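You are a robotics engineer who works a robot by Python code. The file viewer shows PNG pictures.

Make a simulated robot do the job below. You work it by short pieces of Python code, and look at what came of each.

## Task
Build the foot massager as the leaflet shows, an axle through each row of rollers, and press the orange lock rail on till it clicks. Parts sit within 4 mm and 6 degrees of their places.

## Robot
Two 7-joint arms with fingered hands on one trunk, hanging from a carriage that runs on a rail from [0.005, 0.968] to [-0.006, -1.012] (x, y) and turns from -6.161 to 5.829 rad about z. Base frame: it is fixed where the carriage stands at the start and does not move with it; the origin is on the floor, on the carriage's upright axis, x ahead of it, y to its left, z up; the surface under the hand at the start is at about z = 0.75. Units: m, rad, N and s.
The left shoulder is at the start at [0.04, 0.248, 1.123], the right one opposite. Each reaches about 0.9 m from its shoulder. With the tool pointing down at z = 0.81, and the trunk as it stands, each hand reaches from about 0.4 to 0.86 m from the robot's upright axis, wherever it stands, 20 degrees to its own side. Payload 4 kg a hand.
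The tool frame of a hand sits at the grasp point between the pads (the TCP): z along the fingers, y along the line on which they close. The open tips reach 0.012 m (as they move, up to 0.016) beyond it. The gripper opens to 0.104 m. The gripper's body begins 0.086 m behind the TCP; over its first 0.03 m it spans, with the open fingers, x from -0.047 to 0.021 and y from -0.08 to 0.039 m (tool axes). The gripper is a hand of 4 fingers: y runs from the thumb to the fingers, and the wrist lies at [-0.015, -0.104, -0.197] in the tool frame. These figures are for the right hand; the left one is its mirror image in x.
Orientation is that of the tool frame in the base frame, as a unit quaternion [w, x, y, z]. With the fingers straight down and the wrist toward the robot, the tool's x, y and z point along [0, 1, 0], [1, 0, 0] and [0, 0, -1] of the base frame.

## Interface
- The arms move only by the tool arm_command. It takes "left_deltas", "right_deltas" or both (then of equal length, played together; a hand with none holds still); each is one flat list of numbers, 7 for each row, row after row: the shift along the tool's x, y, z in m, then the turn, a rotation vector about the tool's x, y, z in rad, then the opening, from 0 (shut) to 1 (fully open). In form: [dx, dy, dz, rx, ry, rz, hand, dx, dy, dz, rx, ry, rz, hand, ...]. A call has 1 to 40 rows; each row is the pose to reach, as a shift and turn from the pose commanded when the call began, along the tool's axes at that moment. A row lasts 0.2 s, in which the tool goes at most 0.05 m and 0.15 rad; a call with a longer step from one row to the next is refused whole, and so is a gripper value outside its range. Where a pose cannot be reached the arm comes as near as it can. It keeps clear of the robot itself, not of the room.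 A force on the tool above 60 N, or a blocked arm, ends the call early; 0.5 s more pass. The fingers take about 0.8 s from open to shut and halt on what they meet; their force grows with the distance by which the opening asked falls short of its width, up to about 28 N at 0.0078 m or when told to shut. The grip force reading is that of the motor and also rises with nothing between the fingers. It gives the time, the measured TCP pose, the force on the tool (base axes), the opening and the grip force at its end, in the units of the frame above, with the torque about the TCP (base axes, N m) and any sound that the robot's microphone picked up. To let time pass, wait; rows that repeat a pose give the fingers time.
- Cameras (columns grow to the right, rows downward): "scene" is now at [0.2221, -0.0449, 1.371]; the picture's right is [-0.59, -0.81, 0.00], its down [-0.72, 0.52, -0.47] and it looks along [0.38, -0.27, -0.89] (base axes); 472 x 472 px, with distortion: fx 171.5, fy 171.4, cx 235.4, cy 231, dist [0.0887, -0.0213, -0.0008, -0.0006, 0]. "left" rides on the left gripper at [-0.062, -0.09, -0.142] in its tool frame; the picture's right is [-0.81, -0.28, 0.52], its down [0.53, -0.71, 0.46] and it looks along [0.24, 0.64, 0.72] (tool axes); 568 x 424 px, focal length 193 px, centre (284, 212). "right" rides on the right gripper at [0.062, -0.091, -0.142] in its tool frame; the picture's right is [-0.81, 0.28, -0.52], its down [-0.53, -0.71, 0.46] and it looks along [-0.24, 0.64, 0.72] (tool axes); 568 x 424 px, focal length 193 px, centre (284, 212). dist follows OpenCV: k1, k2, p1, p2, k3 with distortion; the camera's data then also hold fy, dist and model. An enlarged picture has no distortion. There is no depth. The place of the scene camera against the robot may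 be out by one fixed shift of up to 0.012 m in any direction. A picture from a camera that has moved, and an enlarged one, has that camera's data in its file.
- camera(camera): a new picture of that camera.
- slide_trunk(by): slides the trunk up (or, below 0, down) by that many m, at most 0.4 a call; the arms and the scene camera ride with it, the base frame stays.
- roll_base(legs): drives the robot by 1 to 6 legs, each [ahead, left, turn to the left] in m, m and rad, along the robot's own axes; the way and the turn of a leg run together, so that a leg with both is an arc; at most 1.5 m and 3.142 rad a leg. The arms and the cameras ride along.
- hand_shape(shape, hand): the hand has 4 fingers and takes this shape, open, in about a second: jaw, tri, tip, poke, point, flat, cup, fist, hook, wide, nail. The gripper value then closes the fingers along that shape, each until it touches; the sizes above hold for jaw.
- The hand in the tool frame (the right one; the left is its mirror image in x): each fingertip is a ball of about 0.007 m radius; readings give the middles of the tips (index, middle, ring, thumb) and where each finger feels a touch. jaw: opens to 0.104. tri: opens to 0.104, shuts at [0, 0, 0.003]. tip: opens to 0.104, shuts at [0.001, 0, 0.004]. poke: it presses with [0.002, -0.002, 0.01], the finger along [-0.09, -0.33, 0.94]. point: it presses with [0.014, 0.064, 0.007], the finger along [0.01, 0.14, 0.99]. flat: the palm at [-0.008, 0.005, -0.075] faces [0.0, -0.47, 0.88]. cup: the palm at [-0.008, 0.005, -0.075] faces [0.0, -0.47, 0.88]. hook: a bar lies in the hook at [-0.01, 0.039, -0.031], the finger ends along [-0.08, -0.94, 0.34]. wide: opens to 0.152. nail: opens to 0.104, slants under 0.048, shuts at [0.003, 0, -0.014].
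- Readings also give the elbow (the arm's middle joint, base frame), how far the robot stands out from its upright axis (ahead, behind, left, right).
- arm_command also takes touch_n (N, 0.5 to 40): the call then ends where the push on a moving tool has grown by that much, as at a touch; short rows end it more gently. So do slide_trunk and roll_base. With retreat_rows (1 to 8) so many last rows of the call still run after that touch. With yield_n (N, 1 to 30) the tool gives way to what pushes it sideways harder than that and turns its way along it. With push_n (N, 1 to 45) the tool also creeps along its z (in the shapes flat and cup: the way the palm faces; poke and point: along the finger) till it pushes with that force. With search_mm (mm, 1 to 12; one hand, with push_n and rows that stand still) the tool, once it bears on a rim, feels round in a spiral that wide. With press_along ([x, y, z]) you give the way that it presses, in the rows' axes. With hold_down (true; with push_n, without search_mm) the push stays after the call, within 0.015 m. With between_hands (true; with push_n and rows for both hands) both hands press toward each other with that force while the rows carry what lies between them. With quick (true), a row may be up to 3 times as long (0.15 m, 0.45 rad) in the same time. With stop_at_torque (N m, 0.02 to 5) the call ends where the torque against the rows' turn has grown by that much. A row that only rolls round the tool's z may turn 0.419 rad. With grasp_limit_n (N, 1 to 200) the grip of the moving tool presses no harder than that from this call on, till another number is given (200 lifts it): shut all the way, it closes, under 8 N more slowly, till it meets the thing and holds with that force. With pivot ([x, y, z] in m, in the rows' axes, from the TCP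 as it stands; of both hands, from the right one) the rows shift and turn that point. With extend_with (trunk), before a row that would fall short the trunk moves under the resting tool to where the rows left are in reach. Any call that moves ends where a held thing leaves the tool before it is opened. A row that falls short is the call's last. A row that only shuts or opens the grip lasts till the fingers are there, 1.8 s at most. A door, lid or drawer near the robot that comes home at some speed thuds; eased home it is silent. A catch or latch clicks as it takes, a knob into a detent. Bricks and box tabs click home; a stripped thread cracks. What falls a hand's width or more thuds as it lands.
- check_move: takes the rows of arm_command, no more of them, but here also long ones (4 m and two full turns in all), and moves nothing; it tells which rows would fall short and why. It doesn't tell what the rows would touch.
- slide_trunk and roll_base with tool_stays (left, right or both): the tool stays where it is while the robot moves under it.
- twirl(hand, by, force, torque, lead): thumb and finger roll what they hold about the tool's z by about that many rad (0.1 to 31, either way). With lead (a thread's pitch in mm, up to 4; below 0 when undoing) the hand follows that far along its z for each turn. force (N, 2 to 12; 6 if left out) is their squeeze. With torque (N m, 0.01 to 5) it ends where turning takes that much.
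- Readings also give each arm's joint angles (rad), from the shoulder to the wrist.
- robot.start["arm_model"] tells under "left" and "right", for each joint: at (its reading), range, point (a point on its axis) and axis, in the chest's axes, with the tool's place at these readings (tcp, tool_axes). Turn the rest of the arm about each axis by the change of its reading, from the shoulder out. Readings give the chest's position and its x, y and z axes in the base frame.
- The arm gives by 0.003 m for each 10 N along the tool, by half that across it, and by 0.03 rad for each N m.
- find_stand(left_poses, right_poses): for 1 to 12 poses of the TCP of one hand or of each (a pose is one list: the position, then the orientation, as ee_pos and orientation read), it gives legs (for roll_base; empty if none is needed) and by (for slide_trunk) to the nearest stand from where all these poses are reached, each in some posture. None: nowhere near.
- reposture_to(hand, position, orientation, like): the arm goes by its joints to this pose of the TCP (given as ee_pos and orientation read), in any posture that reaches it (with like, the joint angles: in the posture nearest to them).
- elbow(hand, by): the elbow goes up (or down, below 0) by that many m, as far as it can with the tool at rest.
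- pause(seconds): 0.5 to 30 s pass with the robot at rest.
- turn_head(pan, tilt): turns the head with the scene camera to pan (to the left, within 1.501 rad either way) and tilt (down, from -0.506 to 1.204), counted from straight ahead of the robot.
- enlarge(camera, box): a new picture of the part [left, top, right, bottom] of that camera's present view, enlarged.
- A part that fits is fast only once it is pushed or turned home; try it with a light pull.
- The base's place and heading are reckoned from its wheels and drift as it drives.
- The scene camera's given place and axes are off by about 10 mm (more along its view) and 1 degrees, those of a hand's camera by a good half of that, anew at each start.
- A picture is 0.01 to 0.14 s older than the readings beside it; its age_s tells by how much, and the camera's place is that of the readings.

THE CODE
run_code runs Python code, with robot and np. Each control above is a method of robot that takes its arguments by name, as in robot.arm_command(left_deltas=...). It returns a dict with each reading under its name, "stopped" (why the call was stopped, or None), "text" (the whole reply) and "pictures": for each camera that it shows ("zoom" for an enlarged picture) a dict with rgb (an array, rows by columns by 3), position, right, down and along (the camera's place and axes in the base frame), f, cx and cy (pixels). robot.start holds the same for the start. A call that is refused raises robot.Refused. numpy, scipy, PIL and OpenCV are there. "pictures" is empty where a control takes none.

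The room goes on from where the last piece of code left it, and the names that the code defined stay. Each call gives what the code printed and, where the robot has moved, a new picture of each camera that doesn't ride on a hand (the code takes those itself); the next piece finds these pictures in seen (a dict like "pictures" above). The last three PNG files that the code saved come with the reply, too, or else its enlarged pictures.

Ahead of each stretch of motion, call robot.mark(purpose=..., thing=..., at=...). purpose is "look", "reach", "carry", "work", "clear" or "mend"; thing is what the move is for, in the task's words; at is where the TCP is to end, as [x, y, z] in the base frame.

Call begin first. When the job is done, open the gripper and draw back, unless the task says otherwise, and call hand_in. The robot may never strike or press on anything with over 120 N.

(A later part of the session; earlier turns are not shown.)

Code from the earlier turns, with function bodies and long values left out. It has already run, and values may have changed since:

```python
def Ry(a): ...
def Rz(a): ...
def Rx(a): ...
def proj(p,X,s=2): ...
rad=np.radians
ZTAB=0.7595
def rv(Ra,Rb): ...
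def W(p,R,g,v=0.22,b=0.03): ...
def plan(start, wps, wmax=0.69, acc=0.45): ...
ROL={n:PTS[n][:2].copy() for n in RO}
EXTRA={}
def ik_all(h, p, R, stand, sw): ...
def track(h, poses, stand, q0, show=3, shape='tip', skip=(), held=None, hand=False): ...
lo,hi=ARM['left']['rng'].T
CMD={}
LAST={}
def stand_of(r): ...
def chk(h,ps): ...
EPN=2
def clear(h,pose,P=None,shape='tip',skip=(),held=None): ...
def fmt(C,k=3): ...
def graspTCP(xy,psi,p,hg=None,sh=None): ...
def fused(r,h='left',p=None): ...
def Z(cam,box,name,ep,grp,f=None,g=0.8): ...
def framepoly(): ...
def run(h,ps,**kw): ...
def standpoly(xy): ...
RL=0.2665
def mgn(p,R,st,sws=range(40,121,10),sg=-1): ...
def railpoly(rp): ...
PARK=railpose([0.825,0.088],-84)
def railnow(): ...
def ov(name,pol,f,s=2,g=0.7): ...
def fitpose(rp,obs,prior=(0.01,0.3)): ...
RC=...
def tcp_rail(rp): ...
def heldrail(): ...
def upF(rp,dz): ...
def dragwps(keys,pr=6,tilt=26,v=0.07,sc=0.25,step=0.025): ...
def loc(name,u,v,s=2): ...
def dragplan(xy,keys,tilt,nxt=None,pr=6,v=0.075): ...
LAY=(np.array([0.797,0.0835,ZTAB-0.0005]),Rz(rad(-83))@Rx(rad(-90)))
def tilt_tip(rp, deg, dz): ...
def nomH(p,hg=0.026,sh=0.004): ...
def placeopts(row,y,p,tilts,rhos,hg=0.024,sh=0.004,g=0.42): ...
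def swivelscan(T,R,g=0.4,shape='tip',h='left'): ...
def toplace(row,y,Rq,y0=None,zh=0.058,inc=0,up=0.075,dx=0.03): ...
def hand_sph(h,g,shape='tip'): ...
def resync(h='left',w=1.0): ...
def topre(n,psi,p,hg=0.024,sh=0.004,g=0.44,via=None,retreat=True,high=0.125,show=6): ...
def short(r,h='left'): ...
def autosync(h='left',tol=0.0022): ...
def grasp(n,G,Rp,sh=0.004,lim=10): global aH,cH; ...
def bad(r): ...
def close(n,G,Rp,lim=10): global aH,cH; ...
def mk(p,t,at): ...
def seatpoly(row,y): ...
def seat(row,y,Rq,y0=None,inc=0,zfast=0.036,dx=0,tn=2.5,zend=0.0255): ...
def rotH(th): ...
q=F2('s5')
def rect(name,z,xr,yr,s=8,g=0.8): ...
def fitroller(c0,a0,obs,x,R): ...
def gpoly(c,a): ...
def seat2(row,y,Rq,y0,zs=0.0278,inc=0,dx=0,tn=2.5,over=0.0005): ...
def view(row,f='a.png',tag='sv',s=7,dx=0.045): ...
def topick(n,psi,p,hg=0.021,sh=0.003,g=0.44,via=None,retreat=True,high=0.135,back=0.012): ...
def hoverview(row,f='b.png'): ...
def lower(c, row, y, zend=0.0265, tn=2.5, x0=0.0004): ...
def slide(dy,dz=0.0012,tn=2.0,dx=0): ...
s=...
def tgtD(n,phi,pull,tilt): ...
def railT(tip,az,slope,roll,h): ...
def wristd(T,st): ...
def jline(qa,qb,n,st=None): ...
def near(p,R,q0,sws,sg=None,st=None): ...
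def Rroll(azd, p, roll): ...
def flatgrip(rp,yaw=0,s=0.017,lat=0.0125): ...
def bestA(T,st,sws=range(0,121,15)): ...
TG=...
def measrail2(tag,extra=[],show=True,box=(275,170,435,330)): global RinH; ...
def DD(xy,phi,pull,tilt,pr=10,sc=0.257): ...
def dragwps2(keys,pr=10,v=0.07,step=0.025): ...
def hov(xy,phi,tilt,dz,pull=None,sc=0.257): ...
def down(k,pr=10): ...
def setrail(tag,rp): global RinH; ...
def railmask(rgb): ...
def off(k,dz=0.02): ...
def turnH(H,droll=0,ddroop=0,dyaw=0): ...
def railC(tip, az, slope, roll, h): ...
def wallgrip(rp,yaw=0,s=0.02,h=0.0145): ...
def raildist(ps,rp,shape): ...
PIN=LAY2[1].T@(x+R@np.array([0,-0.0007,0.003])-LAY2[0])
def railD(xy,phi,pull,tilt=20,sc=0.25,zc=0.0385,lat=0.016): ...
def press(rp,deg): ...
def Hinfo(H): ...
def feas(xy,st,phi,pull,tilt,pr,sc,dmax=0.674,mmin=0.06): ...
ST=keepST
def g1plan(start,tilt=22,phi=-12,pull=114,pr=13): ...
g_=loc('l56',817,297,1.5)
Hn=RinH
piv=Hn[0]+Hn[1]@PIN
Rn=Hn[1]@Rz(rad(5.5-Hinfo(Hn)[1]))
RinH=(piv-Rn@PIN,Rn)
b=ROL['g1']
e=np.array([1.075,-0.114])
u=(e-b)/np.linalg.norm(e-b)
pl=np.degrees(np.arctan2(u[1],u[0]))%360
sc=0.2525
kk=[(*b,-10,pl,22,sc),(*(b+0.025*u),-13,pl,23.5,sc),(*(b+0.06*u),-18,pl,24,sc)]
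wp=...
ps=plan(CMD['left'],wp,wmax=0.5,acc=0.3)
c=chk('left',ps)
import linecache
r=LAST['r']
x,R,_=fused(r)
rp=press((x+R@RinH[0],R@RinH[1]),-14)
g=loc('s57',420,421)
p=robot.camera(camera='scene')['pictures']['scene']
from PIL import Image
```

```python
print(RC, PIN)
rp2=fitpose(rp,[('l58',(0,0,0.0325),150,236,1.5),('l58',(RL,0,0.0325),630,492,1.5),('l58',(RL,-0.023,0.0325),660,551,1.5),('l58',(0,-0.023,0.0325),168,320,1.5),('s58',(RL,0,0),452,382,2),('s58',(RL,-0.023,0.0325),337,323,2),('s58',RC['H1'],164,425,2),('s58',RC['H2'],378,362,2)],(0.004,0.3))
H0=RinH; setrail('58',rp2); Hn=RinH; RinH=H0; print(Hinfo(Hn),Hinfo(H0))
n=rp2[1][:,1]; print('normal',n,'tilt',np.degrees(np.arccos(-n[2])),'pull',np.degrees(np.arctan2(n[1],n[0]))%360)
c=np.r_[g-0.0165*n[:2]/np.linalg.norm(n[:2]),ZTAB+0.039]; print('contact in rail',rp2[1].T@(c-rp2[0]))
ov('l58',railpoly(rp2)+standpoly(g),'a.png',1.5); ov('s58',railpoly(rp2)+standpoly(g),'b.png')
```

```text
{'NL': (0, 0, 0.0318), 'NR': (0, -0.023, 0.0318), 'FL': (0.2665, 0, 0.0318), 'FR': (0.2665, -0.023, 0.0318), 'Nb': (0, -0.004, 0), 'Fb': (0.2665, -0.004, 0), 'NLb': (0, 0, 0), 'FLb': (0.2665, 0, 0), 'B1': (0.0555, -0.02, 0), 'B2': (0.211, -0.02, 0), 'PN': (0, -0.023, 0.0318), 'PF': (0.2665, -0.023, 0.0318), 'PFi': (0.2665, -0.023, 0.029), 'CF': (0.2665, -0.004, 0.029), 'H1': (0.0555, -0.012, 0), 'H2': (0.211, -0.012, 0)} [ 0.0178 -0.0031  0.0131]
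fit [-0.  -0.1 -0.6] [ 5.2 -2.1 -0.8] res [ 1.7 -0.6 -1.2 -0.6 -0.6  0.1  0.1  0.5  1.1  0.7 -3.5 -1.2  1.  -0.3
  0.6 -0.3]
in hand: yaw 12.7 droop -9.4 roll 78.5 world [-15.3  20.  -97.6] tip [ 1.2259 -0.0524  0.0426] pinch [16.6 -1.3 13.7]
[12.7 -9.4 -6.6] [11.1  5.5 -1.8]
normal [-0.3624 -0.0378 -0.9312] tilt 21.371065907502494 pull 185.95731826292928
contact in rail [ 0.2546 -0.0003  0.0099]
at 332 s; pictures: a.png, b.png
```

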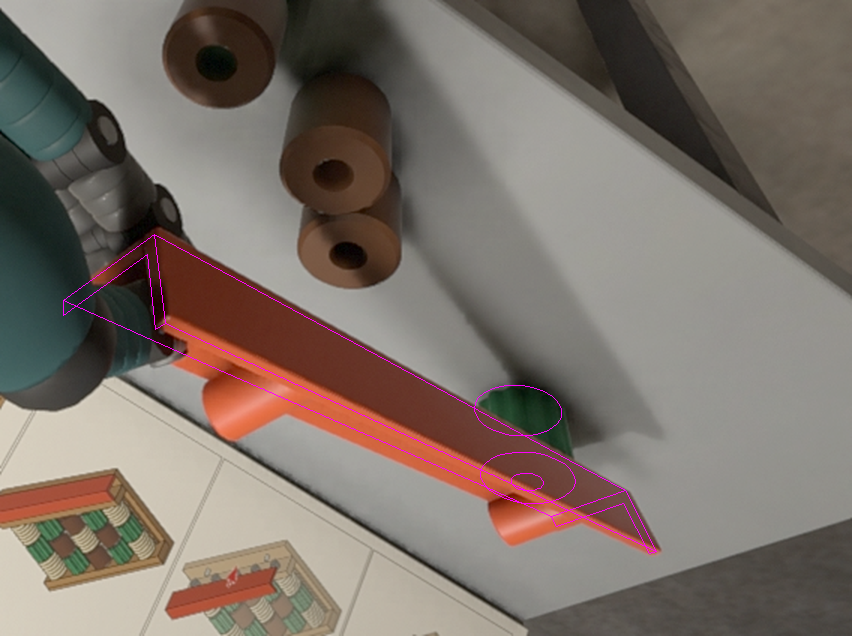

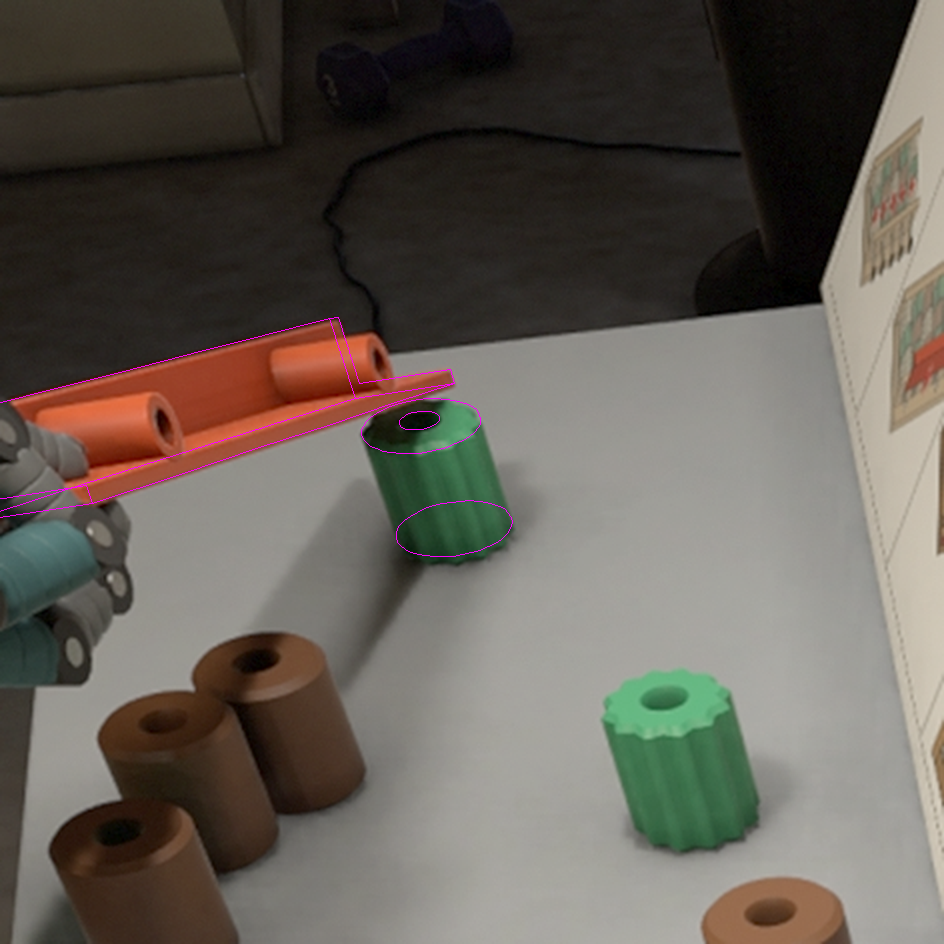

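```python
piv=Hn[0]+Hn[1]@PIN; Rn=Hn[1]@Rz(rad(14)); RinH=(piv-Rn@PIN,Rn); Hfree=RinH; print(Hinfo(RinH))
def DD2(k,pr=14): return tcp_rail(press(railD(np.array(k[:2]),k[2],k[3],k[4],k[5],lat=k[6]),pr))
k0=np.array([*g,-15.3,186,21.4,0.2546,0.0099]); T0=DD2(k0)
print('start mismatch',np.round((T0[0]-CMD['left'][0])*1000,1),np.round(np.degrees(rv(T0[1],CMD['left'][1])),1))
e=np.array([1.075,-0.113]); u=(e-g)/np.linalg.norm(e-g); pl=np.degrees(np.arctan2(u[1],u[0]))%360; print(pl,np.linalg.norm(e-g))
for phe in (-24,-28,-32):
  keys=[k0,np.r_[g+0.03*u,-18,pl,24,0.2535,0.013],np.r_[e,phe,pl,24,0.2535,0.013]]
  print(phe,[(round(wristd(DD2(k),ST)[0],3),)+tuple(np.round(bestA(DD2(k),ST,(45,60,75,90))[:2],2)) for k in keys],np.round(DD2(keys[-1])[0],3))
```

```text
[14.3  4.5 -6.6]
start mismatch [-0.   0.1 -1.4] [0.3 0.4 0.4]
199.30089251380036 0.12176067514275862
-24 [(np.float64(0.642), np.float64(0.09), np.float64(60.0)), (np.float64(0.622), np.float64(0.12), np.float64(60.0)), (np.float64(0.554), np.float64(0.17), np.float64(60.0))] [ 0.882 -0.014  0.865]
-28 [(np.float64(0.642), np.float64(0.09), np.float64(60.0)), (np.float64(0.622), np.float64(0.12), np.float64(60.0)), (np.float64(0.571), np.float64(0.16), np.float64(75.0))] [0.888 0.001 0.86 ]
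-32 [(np.float64(0.642), np.float64(0.09), np.float64(60.0)), (np.float64(0.622), np.float64(0.12), np.float64(60.0)), (np.float64(0.591), np.float64(0.26), np.float64(75.0))] [0.895 0.016 0.855]
at 332 s; pictures: none, as the robot has not moved
```

```python
keys=[k0,np.r_[g+0.03*u,-18,pl,24,0.2535,0.013],np.r_[e,-30,pl,24,0.2535,0.013]]
wp=[]
dp=CMD['left'][0]-T0[0]
for a,b in zip(keys[:-1],keys[1:]):
    n=max(1,int(np.linalg.norm(b[:2]-a[:2])/0.02))
    for t in np.linspace(0,1,n+1)[1:]:
        T=DD2(a*(1-t)+b*t); wp.append(W(T[0]+dp*0.5,T[1],0,0.06,0.01))
ps=plan(CMD['left'],wp,wmax=0.5,acc=0.3); c=chk('left',ps); print(len(ps),c.split('\n')[0][:150]); assert c.startswith('every')
mk('mend','far green roller, drawn nearer with the rail',ps[-1][0]); r=run('left',ps); short(r); print(bad(r),r['left_torque'])
x,R,_=fused(r); rp=press((x+R@RinH[0],R@RinH[1]),-14)
Z('left',(275,170,435,330),'l59',EPN,'l59'); ov('l59',railpoly(rp)+standpoly(e),'a.png',1.5)
Z('scene',[130,145,190,205],'s59',EPN,'s59'); ov('s59',railpoly(rp)+standpoly(e),'b.png')
```

```text
9 every row is in reach
  off: pos [-0.3 -0.5 -1.5] rot [-0.06  0.19  0.36]
  t 334.6 stop None F [-0.8, 0.5, 0.1] w 0.0 gf 28.4 q [1.204, 2.323, -1.635, 1.274, 2.63, -1.002, 2.688] elb [0.4764, 0.2269, 1.0833] ['left_touch: [[-0.009, 0.0002, 0.0025], [0.0099, 0.002, 0.0031], -, [0.0, -0.0038, 0.0018]]']
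False [-0.01, 0.01, -0.02]
at 335 s; pictures: scene, a.png, b.png
```

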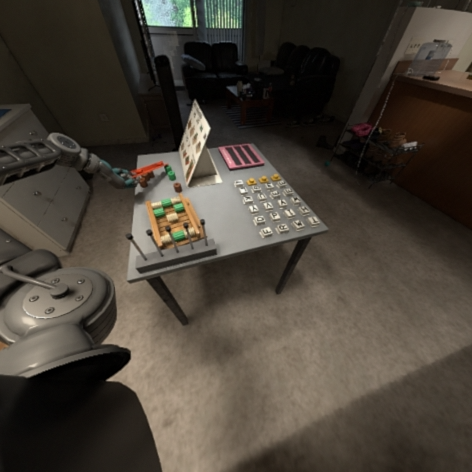

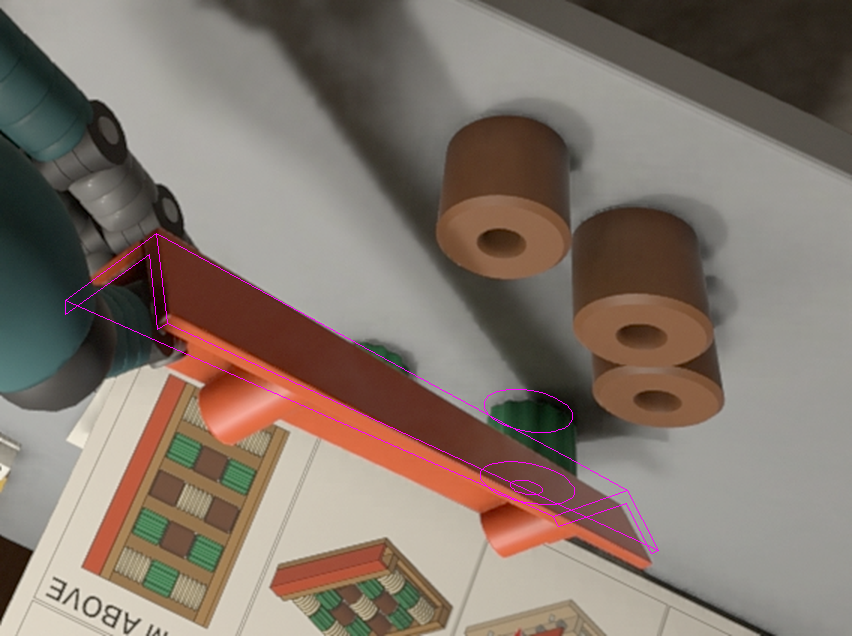

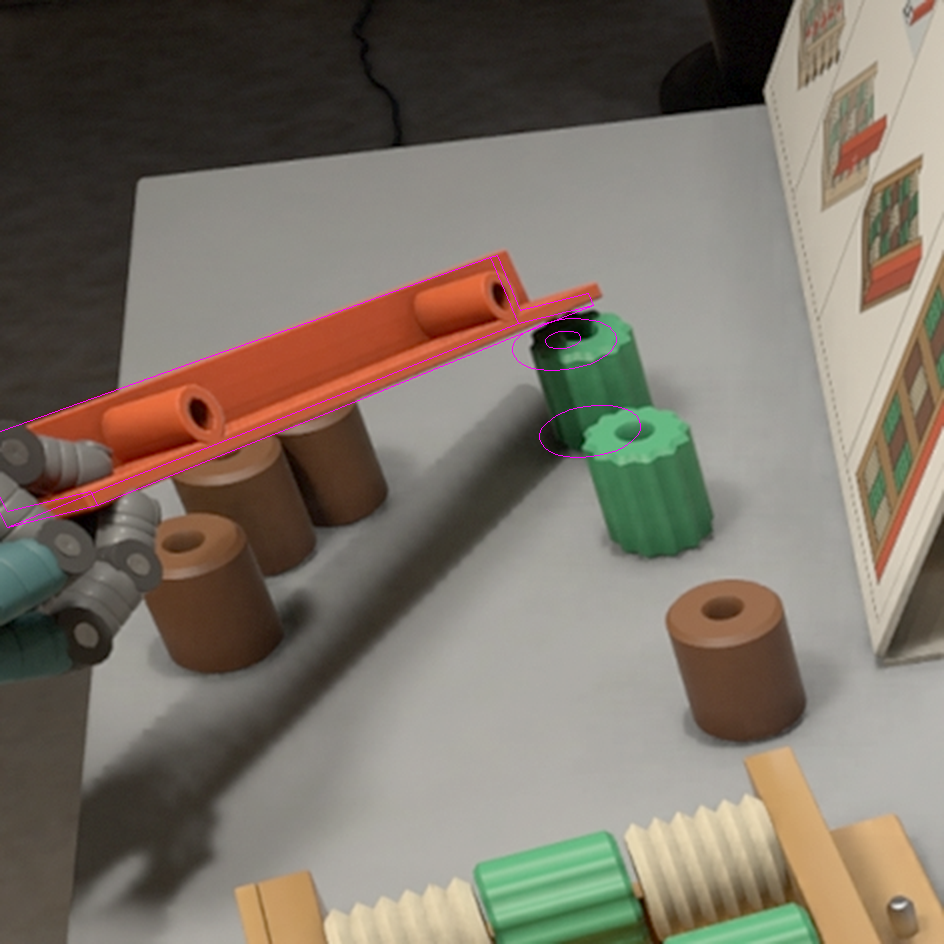

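```python
g=loc('s59',582,335); print(g); ROL['g1']=g
print(EXTRA, LAY, PARK, TG)
```

```text
[ 1.077  -0.1193]
{'3M': <function placed.<locals>.<lambda> at 0x7f7b7a0ee2a0>, '5L': <function placed.<locals>.<lambda> at 0x7f7b7a0eed40>, '1L': <function placed.<locals>.<lambda> at 0x7f7b7a0ee020>, '5R': <function placed.<locals>.<lambda> at 0x7f7b7ac14860>, '1R': <function placed.<locals>.<lambda> at 0x7f7b7a0ed8a0>, '1M': <function placed.<locals>.<lambda> at 0x7f7b7a0ee0c0>, '4R': <function placed.<locals>.<lambda> at 0x7f7b7a0c1580>, '5M': <function placed.<locals>.<lambda> at 0x7f7b7a0c2e80>, '4L': <function placed.<locals>.<lambda> at 0x7f7b7a0f82c0>} (array([0.797 , 0.0835, 0.751 ]), array([[ 0.1219,  0.    ,  0.9925],
       [-0.9925,  0.    ,  0.1219],
       [ 0.    , -1.    ,  0.    ]])) (array([0.825 , 0.088 , 0.7515]), array([[ 0.1045,  0.9945,  0.    ],
       [-0.9945,  0.1045, -0.    ],
       [-0.    ,  0.    ,  1.    ]])) {'b3': array([0.975, 0.004]), 'b2': array([ 1.03 , -0.003]), 'b1': array([ 1.085, -0.007]), 'g2': array([ 1.005, -0.127]), 'g1': array([ 1.068, -0.12 ]), 'b4': array([ 0.8921, -0.1505])}
at 335 s; pictures: none, as the robot has not moved
```

```python
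ST0=ST
for st in ((0.0,-1.13,1.015),(0.07,-1.41,1.015),(0.03,-1.3,1.015)):
    for n in ('g1','b1'):
        out=[]
        for psi in (-17,-25,-33,-41):
            for p in (34,38,42):
                G,R=graspTCP(ROL[n],psi,p,0.021,0.003); d=wristd((G,R),st)[0]; b=bestA((G,R),st,(60,75,90))
                out.append((psi,p,round(d,3),round(b[0],2)))
        print(st,n,[o for o in out if o[3]>0.05])
```

```text
(0.0, -1.13, 1.015) g1 [(-33, 34, np.float64(0.671), np.float64(0.49)), (-33, 38, np.float64(0.675), np.float64(0.65)), (-41, 34, np.float64(0.667), np.float64(0.62)), (-41, 38, np.float64(0.671), np.float64(0.77)), (-41, 42, np.float64(0.676), np.float64(0.94))]
(0.0, -1.13, 1.015) b1 [(-17, 34, np.float64(0.67), np.float64(0.36)), (-17, 38, np.float64(0.675), np.float64(0.49)), (-25, 34, np.float64(0.66), np.float64(0.42)), (-25, 38, np.float64(0.665), np.float64(0.55)), (-25, 42, np.float64(0.67), np.float64(0.68)), (-33, 34, np.float64(0.655), np.float64(0.52)), (-33, 38, np.float64(0.659), np.float64(0.66)), (-33, 42, np.float64(0.665), np.float64(0.79)), (-41, 34, np.float64(0.656), np.float64(0.7)), (-41, 38, np.float64(0.659), np.float64(0.85)), (-41, 42, np.float64(0.663), np.float64(0.98))]
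(0.07, -1.41, 1.015) g1 [(-25, 34, np.float64(0.67), np.float64(0.37)), (-25, 38, np.float64(0.675), np.float64(0.51)), (-33, 34, np.float64(0.661), np.float64(0.44)), (-33, 38, np.float64(0.666), np.float64(0.57)), (-33, 42, np.float64(0.671), np.float64(0.71)), (-41, 34, np.float64(0.657), np.float64(0.56)), (-41, 38, np.float64(0.661), np.float64(0.7)), (-41, 42, np.float64(0.666), np.float64(0.83))]
(0.07, -1.41, 1.015) b1 [(-17, 34, np.float64(0.661), np.float64(0.32)), (-17, 38, np.float64(0.665), np.float64(0.43)), (-17, 42, np.float64(0.671), np.float64(0.55)), (-25, 34, np.float64(0.651), np.float64(0.39)), (-25, 38, np.float64(0.655), np.float64(0.5)), (-25, 42, np.float64(0.661), np.float64(0.62)), (-33, 34, np.float64(0.646), np.float64(0.49)), (-33, 38, np.float64(0.65), np.float64(0.61)), (-33, 42, np.float64(0.655), np.float64(0.73)), (-41, 34, np.float64(0.646), np.float64(0.43)), (-41, 38, np.float64(0.649), np.float64(0.49)), (-41, 42, np.float64(0.653), np.float64(0.63))]
(0.03, -1.3, 1.015) g1 [(-25, 34, np.float64(0.668), np.float64(0.37)), (-25, 38, np.float64(0.673), np.float64(0.5)), (-33, 34, np.float64(0.66), np.float64(0.45)), (-33, 38, np.float64(0.664), np.float64(0.58)), (-33, 42, np.float64(0.67), np.float64(0.71)), (-41, 34, np.float64(0.656), np.float64(0.57)), (-41, 38, np.float64(0.66), np.float64(0.71)), (-41, 42, np.float64(0.665), np.float64(0.84))]
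(0.03, -1.3, 1.015) b1 [(-17, 34, np.float64(0.66), np.float64(0.33)), (-17, 38, np.float64(0.664), np.float64(0.44)), (-17, 42, np.float64(0.67), np.float64(0.56)), (-25, 34, np.float64(0.65), np.float64(0.4)), (-25, 38, np.float64(0.655), np.float64(0.51)), (-25, 42, np.float64(0.66), np.float64(0.63)), (-33, 34, np.float64(0.646), np.float64(0.5)), (-33, 38, np.float64(0.65), np.float64(0.63)), (-33, 42, np.float64(0.655), np.float64(0.75)), (-41, 34, np.float64(0.646), np.float64(0.67)), (-41, 38, np.float64(0.65), np.float64(0.81)), (-41, 42, np.float64(0.654), np.float64(0.93))]
at 335 s; pictures: none, as the robot has not moved
```

```python
def railB(tip,az,slope,roll,h):
    R=Rz(rad(az))@Ry(rad(slope))@Rx(rad(roll)); return (np.r_[tip,ZTAB+h]-R@np.array([RL,0,0]),R)
tipP=np.array([0.842,-0.177])
for k in ((tipP,-84,12,-90,0.055),(tipP,-84,8,-65,0.003),(tipP,-84,5,-40,0),(tipP,-84,3,-20,0),(tipP,-84,0.7,0,0)):
    rp=railB(*k); T=tcp_rail(rp); m_=mgn(T[0],T[1],ST,range(30,121,10))
    print(k[1:],np.round(T[0],3),'z',np.round(T[1][:,2],2),'y',np.round(T[1][:,1],2),'mg %.2f sw %s'%m_[:2],np.round(m_[2],2) if m_[2] is not None else None,round(wristd(T,ST)[0],3),fmt(clear('left',(T[0],T[1],0),None,'tri',held=heldrail()),5))
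```

```text
(-84, 12, -90, 0.055) [0.83  0.07  0.859] z [-0.13 -0.99 -0.1 ] y [-0.13  0.12 -0.98] mg 0.28 sw 80 [ 1.54  2.16 -1.73  0.7   2.51 -1.73  1.47] 0.656 held/b4 20 held/wallR 36 held/leaflet 43 held/5R 51 held/table 55
(-84, 8, -65, 0.003) [0.829 0.072 0.796] z [-0.16 -0.98 -0.14] y [ 0.31  0.09 -0.95] mg 0.23 sw 80 [ 1.65  2.34 -1.85  0.97  2.5  -1.34  1.09] 0.627 held/table 4 held/b4 7 held/base 28 held/wallR 29 tipF/table 31
(-84, 5, -40, 0) [0.825 0.073 0.784] z [-0.13 -0.97 -0.2 ] y [ 0.68  0.06 -0.73] mg 0.21 sw 30 [ 1.04  2.26 -2.17  1.2  -2.65 -0.99  0.14] 0.593 held/table 1 held/b4 16 held/base 19 tipF/table 20 held/wallR 27
(-84, 3, -20, 0) [0.821 0.073 0.778] z [-0.08 -0.97 -0.24] y [ 0.89  0.04 -0.45] mg 0.26 sw 30 [ 1.08  2.31 -2.23  1.31 -2.35 -0.9  -0.41] 0.574 held/table 1 held/base 14 tipF/table 16 held/wallR 19 held/wallL 24
(-84, 0.7, 0, 0) [0.816 0.074 0.769] z [-0.   -0.97 -0.25] y [ 0.99  0.03 -0.12] mg 0.24 sw 120 [-0.91  0.37  1.45  1.35  2.17 -0.91  0.16] 0.567 held/table -0 held/wallR 8 held/base 12 tipF/table 12 held/wallL 13
at 335 s; pictures: none, as the robot has not moved
```

```python
print(lo,hi)
kE=np.r_[e,-30,pl,24,0.2535,0.013]
T1=DD2(kE,-1); T2=tcp_rail(upF(press(railD(e,-33,170,18,0.2535,lat=0.013),0),0.03))
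def RBw(tip,az,slope,roll,h,v,b): return W(*tcp_rail(railB(tip,az,slope,roll,h)),0,v,b)
wpA=[W(*T1,0,0.08,0.006),W(*T2,0,0.12,0.02),RBw((0.97,-0.145),-58,13,-90,0.075,0.2,0.04),RBw(tipP+[-0.002,0],-84,11,-88,0.06,0.15,0)]
psA=plan(CMD['left'],wpA,wmax=0.5,acc=0.3)
wpB=[RBw(tipP+[-0.002,0],-84,9,-72,0.012,0.06,0.004),RBw(tipP,-84,7,-58,0.0,0.05,0.002),RBw(tipP,-84,5,-40,-0.002,0.1,0.002),RBw(tipP,-84,3,-20,-0.002,0.1,0.002),RBw(tipP,-84,0.9,0,-0.002,0.1,0)]
psB=plan(psA[-1],wpB,wmax=0.5,acc=0.3)
print(len(psA),len(psB)); print(chk('left',psA+psB))
q,s=track('left',psA,ST,LAST['r']['left_joint angles'],hand=True,show=9,shape='tri',held=heldrail()); print(q,s)
q,s=track('left',psB,ST,q,hand=True,show=9,shape='tri',held=heldrail()); print(q,s)
```

```text
[-1.1519 -0.4014 -2.5656  0.0349 -2.8623 -2.0071 -3.002 ] [2.9671 2.5656 2.5656 2.5133 2.8623 2.0071 3.002 ]
18 31
Traceback (most recent call last):
  File "code199", line 9, in <module>
    print(len(psA),len(psB)); print(chk('left',psA+psB))
                                    ~~~^^^^^^^^^^^^^^^^
  File "code19", line 12, in chk
    c=robot.check_move(**{h+'_deltas':rows_of(CMD[h],ps)}); return c['text']
Refused: deltas must be a list of 7 to 280 entries
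at 335 s; pictures: none, as the robot has not moved
```

```python
print(chk('left',psA+psB[1::2]+[psB[-1]]))
q,s=track('left',psA,ST,LAST['r']['left_joint angles'],hand=True,show=9,shape='tri',held=heldrail()); print(q,s)
q,s=track('left',psB,ST,q,hand=True,show=9,shape='tri',held=heldrail()); print(q,s)
for st in (ST,(0.07,-1.41,1.015),(0.03,-1.3,1.015),(0,-1.13,1.015)):
  print(st)
  for k in ((tipP,-84,5,-40,0),(tipP,-84,3,-20,0),(tipP,-84,0.7,0,0)):
    T=tcp_rail(railB(*k))
    print('  ',[(sw,np.round(q,1).tolist()) for sw in (70,90,110,130) for q in ik_all('left',*T,st,rad(sw)) if q[5]<0 and q[4]>0])
```

```text
left hand would fall short: row 31, 32, 33, 34 (row 31: joint 2, 5 at its end (1 is at the shoulder); short by 0.002 m and 0.07 rad; another posture of the arm reaches the last pose; with extend_with the robot looks for a place from which the rows are in reach)
left fingertips at the last pose, as now bent (base frame): [[0.82, 0.067, 0.775], [0.82, 0.072, 0.757], [0.808, 0.144, 0.76], [0.807, 0.071, 0.767]]
[ 1.6947  2.2029 -1.6216  0.743   2.3025 -1.7578  1.5126] n=18 bad [] marg [1.3 0.1 0.9 0.7 0.3 0.2 0.3] sw 70..94 | held/g1 -16@2 held/table -13@0 held/g2 22@0 held/b4 25@16 held/b3 26@0 held/b2 34@2 held/leaflet 34@15 held/b1 35@2 held/wallR 37@17
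[ 1.5771  2.5534 -2.1434  1.3472  0.355   0.7257  2.5487] n=31 bad [24, 25, 26] marg [1.1 0.  0.4 0.7 0.1 0.3 0. ] sw 64..94 | held/table -2@29 held/b4 7@4 held/wallR 8@30 held/base 12@30 tipF/table 12@30 held/wallL 13@30 tipT/table 16@30 held/5R 19@30 held/5M 21@30
(-0.0, np.float64(-1.4089850804743578), 1.015)
   [(70, [1.5, 2.5, -2.0, 1.2, 2.8, -1.0, 0.6]), (90, [1.8, 2.5, -1.8, 1.2, 2.4, -1.1, 0.8]), (110, [2.0, 2.6, -1.7, 1.2, 2.0, -1.2, 0.9]), (110, [-1.1, 0.6, 1.5, 1.2, 2.0, -1.2, 0.9]), (130, [2.3, 2.6, -1.5, 1.2, 1.7, -1.4, 1.0]), (130, [-0.9, 0.6, 1.6, 1.2, 1.7, -1.4, 1.0])]
   [(110, [-1.1, 0.5, 1.4, 1.3, 2.1, -1.0, 0.6]), (130, [-0.8, 0.5, 1.6, 1.3, 1.8, -1.2, 0.6])]
   [(110, [-1.0, 0.4, 1.4, 1.3, 2.4, -0.8, 0.1]), (130, [-0.8, 0.4, 1.5, 1.3, 2.0, -1.0, 0.2])]
(0.07, -1.41, 1.015)
   [(70, [1.5, 2.4, -1.9, 1.4, 2.8, -0.8, 0.7]), (90, [1.8, 2.5, -1.8, 1.4, 2.3, -0.9, 0.9]), (110, [2.1, 2.5, -1.7, 1.4, 2.0, -1.1, 1.1]), (110, [-1.1, 0.6, 1.4, 1.4, 2.0, -1.1, 1.1]), (130, [-0.8, 0.6, 1.5, 1.4, 1.7, -1.3, 1.1])]
   [(110, [-1.1, 0.5, 1.4, 1.5, 2.0, -0.8, 0.7]), (130, [-0.8, 0.5, 1.5, 1.5, 1.7, -1.1, 0.8])]
   [(110, [-1.0, 0.4, 1.3, 1.5, 2.3, -0.7, 0.2]), (130, [-0.8, 0.4, 1.4, 1.5, 1.9, -0.9, 0.3])]
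(0.03, -1.3, 1.015)
   [(70, [1.5, 2.3, -1.9, 1.3, 2.8, -0.8, 0.7]), (90, [1.8, 2.4, -1.9, 1.3, 2.3, -0.9, 0.9]), (110, [2.1, 2.4, -1.8, 1.3, 2.0, -1.1, 1.0]), (110, [-1.1, 0.7, 1.3, 1.3, 2.0, -1.1, 1.0]), (130, [2.4, 2.5, -1.7, 1.3, 1.7, -1.3, 1.1]), (130, [-0.8, 0.7, 1.4, 1.3, 1.7, -1.3, 1.1])]
   [(90, [1.8, 2.5, -1.9, 1.4, 2.5, -0.7, 0.5]), (110, [2.1, 2.6, -1.8, 1.4, 2.1, -0.9, 0.7]), (110, [-1.0, 0.6, 1.3, 1.4, 2.1, -0.9, 0.7]), (130, [-0.8, 0.5, 1.4, 1.4, 1.7, -1.1, 0.8])]
   [(90, [1.9, 2.6, -2.0, 1.5, 2.8, -0.6, -0.2]), (110, [-1.0, 0.5, 1.2, 1.5, 2.3, -0.7, 0.2]), (130, [-0.7, 0.4, 1.4, 1.5, 1.9, -0.9, 0.3])]
(0, -1.13, 1.015)
   [(70, [1.5, 2.1, -1.9, 1.3, 2.8, -0.8, 0.7]), (90, [1.9, 2.2, -2.0, 1.3, 2.3, -0.9, 0.9]), (110, [2.2, 2.3, -1.9, 1.3, 2.0, -1.1, 1.0]), (110, [-0.9, 0.9, 1.2, 1.3, 2.0, -1.1, 1.0]), (130, [2.5, 2.3, -1.9, 1.3, 1.7, -1.3, 1.1]), (130, [-0.6, 0.8, 1.2, 1.3, 1.7, -1.3, 1.1])]
   [(90, [1.9, 2.3, -2.0, 1.4, 2.5, -0.7, 0.5]), (110, [2.2, 2.4, -2.0, 1.4, 2.1, -0.9, 0.7]), (110, [-0.9, 0.8, 1.2, 1.4, 2.1, -0.9, 0.7]), (130, [2.5, 2.5, -1.9, 1.4, 1.7, -1.1, 0.8]), (130, [-0.7, 0.7, 1.2, 1.4, 1.7, -1.1, 0.8])]
   [(90, [2.0, 2.4, -2.1, 1.5, 2.8, -0.5, -0.2]), (110, [2.2, 2.5, -2.0, 1.5, 2.3, -0.7, 0.2]), (110, [-0.9, 0.7, 1.1, 1.5, 2.3, -0.7, 0.2]), (130, [-0.6, 0.6, 1.2, 1.5, 1.9, -0.9, 0.3])]
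at 335 s; pictures: scene
```

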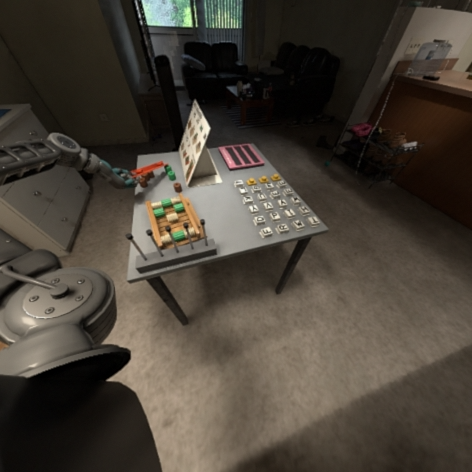

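```python
c=chk('left',psA); assert c.startswith('every'),c
mk('carry','lock rail, back to its resting place',psA[-1][0]); r=run('left',psA); short(r); print(bad(r))
if not bad(r):
    r=robot.roll_base(legs=[[0,0,0.275]],tool_stays='left'); LAST['r']=r; print(r['text'][:300]); short(r); ST=stand_of(r); print(ST)
    x,R,_=fused(r); print(np.round((x-CMD['left'][0])*1000,1),np.round(np.degrees(rv(CMD['left'][1],R)),2))
    rp=(x+R@RinH[0],R@RinH[1])
    Z('left',(275,170,435,330),'l60',EPN,'l60'); ov('l60',railpoly(rp)+sum([standpoly(c) for c in ROL.values()],[])+framepoly(),'a.png',1.5)
    uv=proj(robot.camera(camera='scene')['pictures']['scene'],np.array([0.86,-0.06,0.79]),1)[0]; print(uv)
    Z('scene',[uv[0]-45,uv[1]-45,uv[0]+45,uv[1]+45],'s60',EPN,'s60'); ov('s60',railpoly(rp)+sum([standpoly(c) for c in ROL.values()],[])+framepoly(),'b.png')
```

```text
off: pos [ 0.5 -1.2  0.6] rot [0.2  0.33 0.19]
  t 338.7 stop None F [0.0, 0.4, -0.3] w 0.0 gf 28.0 q [1.613, 2.201, -1.681, 0.75, 2.421, -1.721, 1.487] elb [0.4996, 0.2089, 1.0037] ['left_touch: [[-0.0092, 0.0, 0.0039], [0.0094, 0.0005, 0.0039], -, [0.0007, -0.0051, 0.0013]]']
False
clock: 341.9
left_ee_pos: [0.8276, 0.0716, 0.8607]
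left_orientation: [-0.081, 0.006, 0.739, -0.669]
left_wrist_force: [-0.2, -0.3, -0.7]
left_torque: [0.09, 0.02, 0.01]
left_width: 0.0
left_finger_force: 27.8
left_shape: tri
left_fingertips: [[-0.0091, 0.0041, 0.0032], [0.009, 0.0042, 0.0026], [0.02
  t 341.9 stop None F [-0.2, -0.3, -0.7] w 0.0 gf 27.8 q [1.658, 1.895, -1.717, 0.892, 2.424, -1.593, 1.609] elb [0.4962, 0.2729, 1.0089] ['left_touch: [[-0.0086, 0.0, 0.0035], [0.0088, 0.0004, 0.0032], -, [-0.0011, -0.0066, 0.0021]]']
(0.0004, np.float64(-1.1309430988865485), 1.0185)
[-0.1  0.7  1.1] [-0.02 -0.57 -0.46]
[212.6951 190.7788]
at 342 s; pictures: scene, a.png, b.png
```

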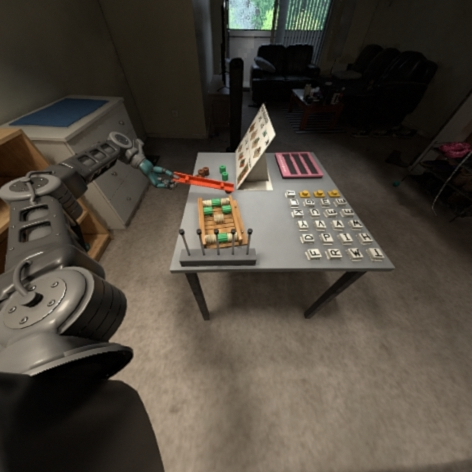

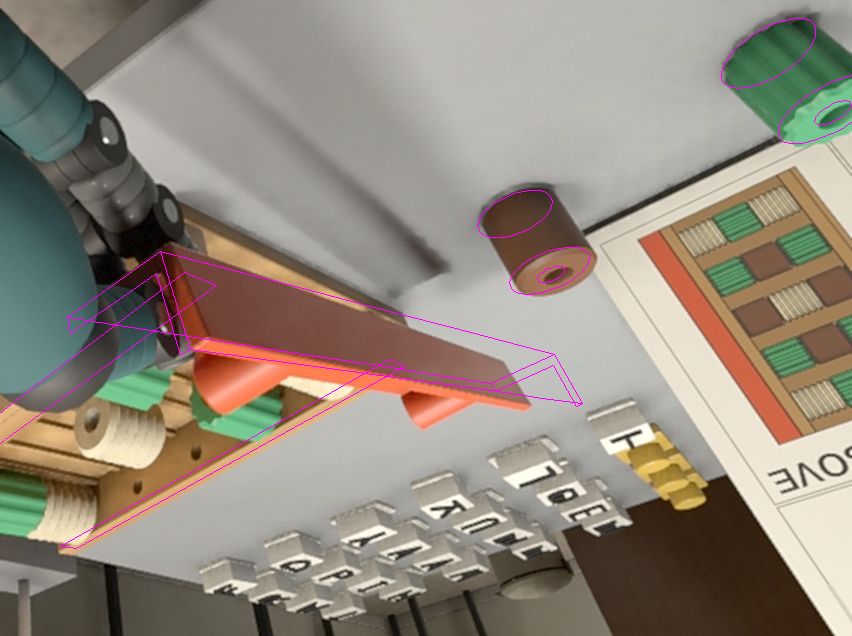

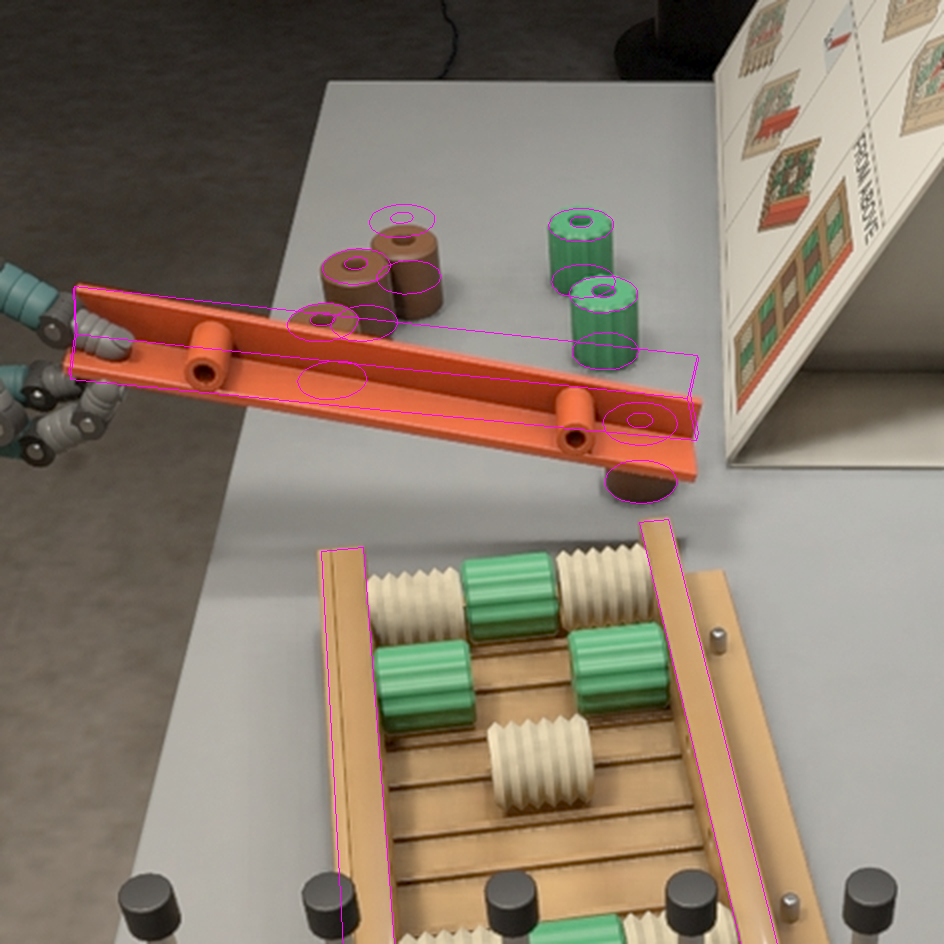

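```python
print('b1 earlier',loc('s58',254,660),'b2',loc('s58',164,720),'b3',loc('s58',118,832))
for n,uv in (('b1',(402,238)),('b2',(354,264)),('b3',(322,319)),('g1',(580,222)),('g2',(604,290))): print(n,loc('s60',*uv),ROL[n])
print('b4',loc('l60',556,273,1.5))
rp2=fitpose(rp,[('l60',(0,0,0.0325),176,244,1.5),('l60',(RL,0,0.0325),502,361,1.5),('l60',(RL,-0.023,0.0325),530,406,1.5),('l60',(0,-0.023,0.0325),208,338,1.5),('s60',(RL,0,0),695,480,2),('s60',(RL,-0.023,0.0325),701,400,2),('s60',(0,0,0),65,373,2),('s60',(0,-0.023,0.0325),78,284,2),('s60',RC['H1'],204,372,2),('s60',RC['H2'],576,438,2)],(0.004,0.3))
setrail('60',rp2); print(Hinfo(RinH),'tip bottom edge',rp2[0]+rp2[1]@[RL,0,0])
ov('l60',railpoly(rp2),'a.png',1.5); ov('s60',railpoly(rp2),'b.png')
```

```text
b1 earlier [ 1.0586 -0.0245] b2 [ 1.0328 -0.0011] b3 [0.9789 0.0094]
b1 [ 1.0604 -0.0237] [ 1.0811 -0.0222]
b2 [ 1.0339 -0.0008] [ 1.0341 -0.0021]
b3 [0.981  0.0101] [0.9802 0.0095]
g1 [ 1.0774 -0.1184] [ 1.077  -0.1193]
g2 [ 1.0085 -0.132 ] [ 1.007  -0.1321]
b4 [ 0.8941 -0.1506]
fit [-2.3 -1.2  2.4] [-3.2  5.3  1.6] res [-1.  -0.2 -0.2 -0.3  0.1  0.3  0.3  0.1 -0.6  1.   0.3 -1.   0.2  0.1
  0.6 -0.2  0.5 -0.  -0.4 -0.4]
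in hand: yaw 9.1 droop 6.5 roll 82.8 world [-89.   12.7 -92.7] tip [ 0.8516 -0.1756  0.0647] pinch [17.6 -0.9 13. ]
[ 9.1  6.5 -2.9] tip bottom edge [ 0.8193 -0.1739  0.8064]
at 342 s; pictures: a.png, b.png
```

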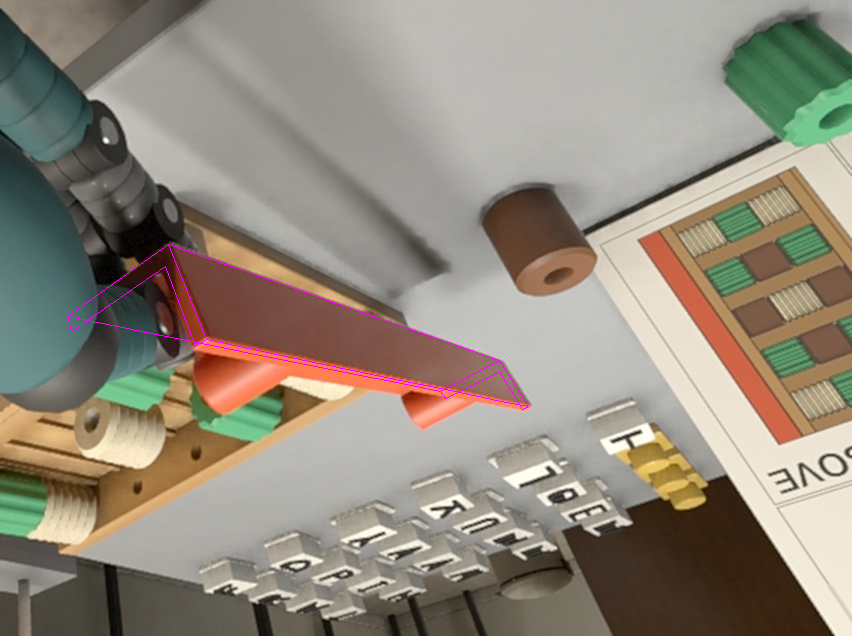

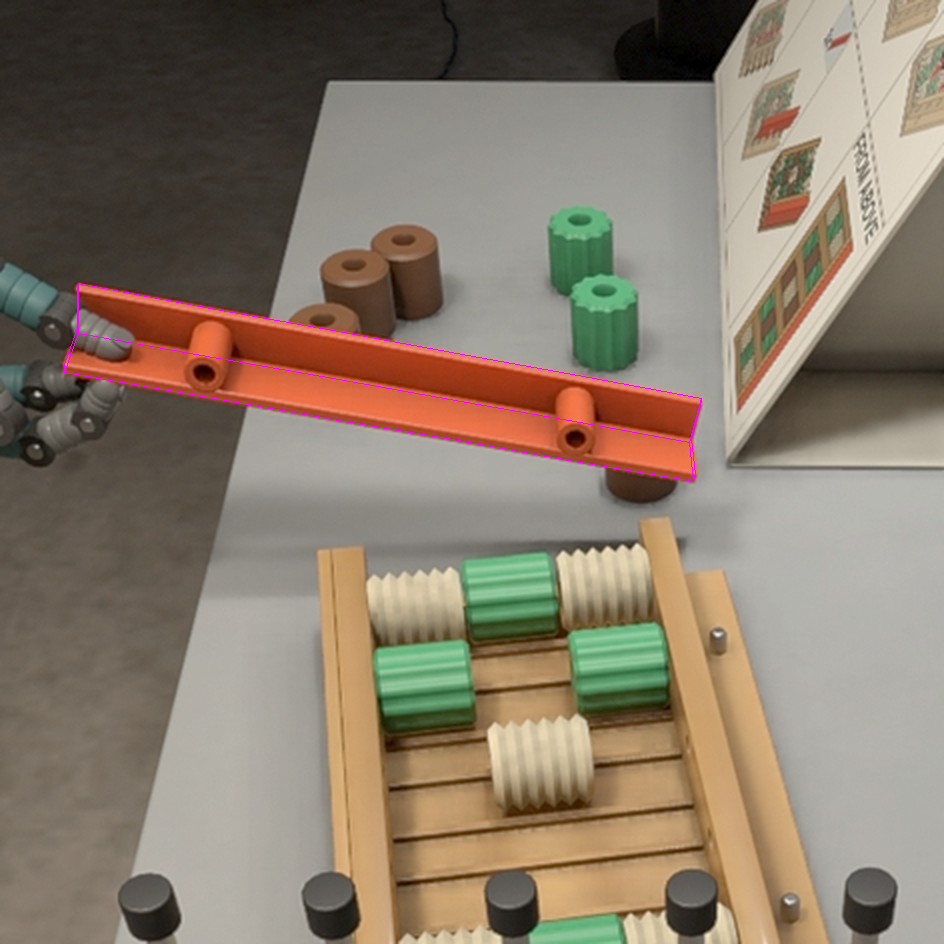

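```python
ROL.update(b1=np.array([1.0597,-0.0240]),b2=np.array([1.0335,-0.001]),b3=np.array([0.980,0.0098]),g1=np.array([1.0772,-0.1188]),g2=np.array([1.008,-0.132]),b4=np.array([0.8932,-0.1505]))
resync(w=0.7)
tipP=np.array([0.843,-0.176])
def RB2(tip,az,slope,roll,h,pr,v,b): return W(*tcp_rail(press(railB(tip,az,slope,roll,h),pr)),0,v,b)
wpB=[RB2(tipP+[-0.006,0],-84.5,11,-80,0.03,0,0.08,0.01),RB2(tipP+[-0.001,0],-84,9,-68,0.005,0,0.05,0.003),RB2(tipP,-84,7,-55,0.0,1.5,0.08,0.002),RB2(tipP,-84,5,-38,-0.002,2.5,0.1,0.002),RB2(tipP,-84,3,-20,-0.002,3,0.1,0.002),RB2(tipP,-84,0.9,-1,-0.002,3,0.1,0)]
psB=plan(CMD['left'],wpB,wmax=0.55,acc=0.3); print(len(psB)); print(chk('left',psB))
q,s=track('left',psB,ST,LAST['r']['left_joint angles'],hand=True,show=9,shape='tri',held=heldrail()); print(q,s); print(psB[-1][0])
```

```text
30
every row is in reach
left fingertips at the last pose, as now bent (base frame): [[0.821, 0.069, 0.774], [0.819, 0.074, 0.757], [0.807, 0.144, 0.752], [0.807, 0.072, 0.766]]
[ 2.3374  2.5274 -2.0634  1.4214  2.3549 -0.6812  0.0549] n=30 bad [] marg [0.6 0.  0.5 0.9 0.4 0.5 1.4] sw 87..115 | held/table -8@19 held/b4 7@14 tipF/table 12@29 tipT/table 16@29 held/wallR 17@1 held/wallL 19@29 held/base 23@29 fing/table 26@29 thumb/table 26@29
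[0.8169 0.0743 0.7668]
at 342 s; pictures: scene
```

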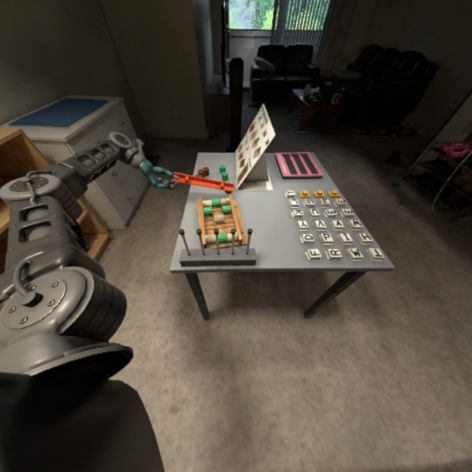

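```python
mk('carry','lock rail, stood upright beyond the frame',psB[-1][0]); r=run('left',psB); short(r); print(bad(r),r['left_torque'])
x,R,_=fused(r); rp=press((x+R@RinH[0],R@RinH[1]),-3)
Z('left',(255,150,415,310),'l61',EPN,'l61'); ov('l61',railpoly(rp)+standpoly(ROL['b4'])+framepoly(),'a.png',1.5)
uv=proj(robot.camera(camera='scene')['pictures']['scene'],np.array([0.83,-0.05,0.77]),1)[0]
Z('scene',[uv[0]-40,uv[1]-40,uv[0]+40,uv[1]+40],'s61',EPN,'s61'); ov('s61',railpoly(rp)+standpoly(ROL['b4'])+framepoly(),'b.png')
```

```text
off: pos [-0.9  0.4  0.3] rot [-0.12  0.46  0.46]
  t 348.2 stop None F [-0.2, -0.6, -1.2] w 0.0 gf 28.3 q [2.396, 2.562, -2.03, 1.436, 2.227, -0.716, 0.134] elb [0.3558, 0.3015, 0.822] ['left_touch: [[-0.0075, -0.0014, 0.0044], [0.0096, 0.0013, 0.0036], -, [0.0004, -0.0061, 0.0026]]']
False [0.03, 0.01, 0.05]
at 348 s; pictures: scene, a.png, b.png
```

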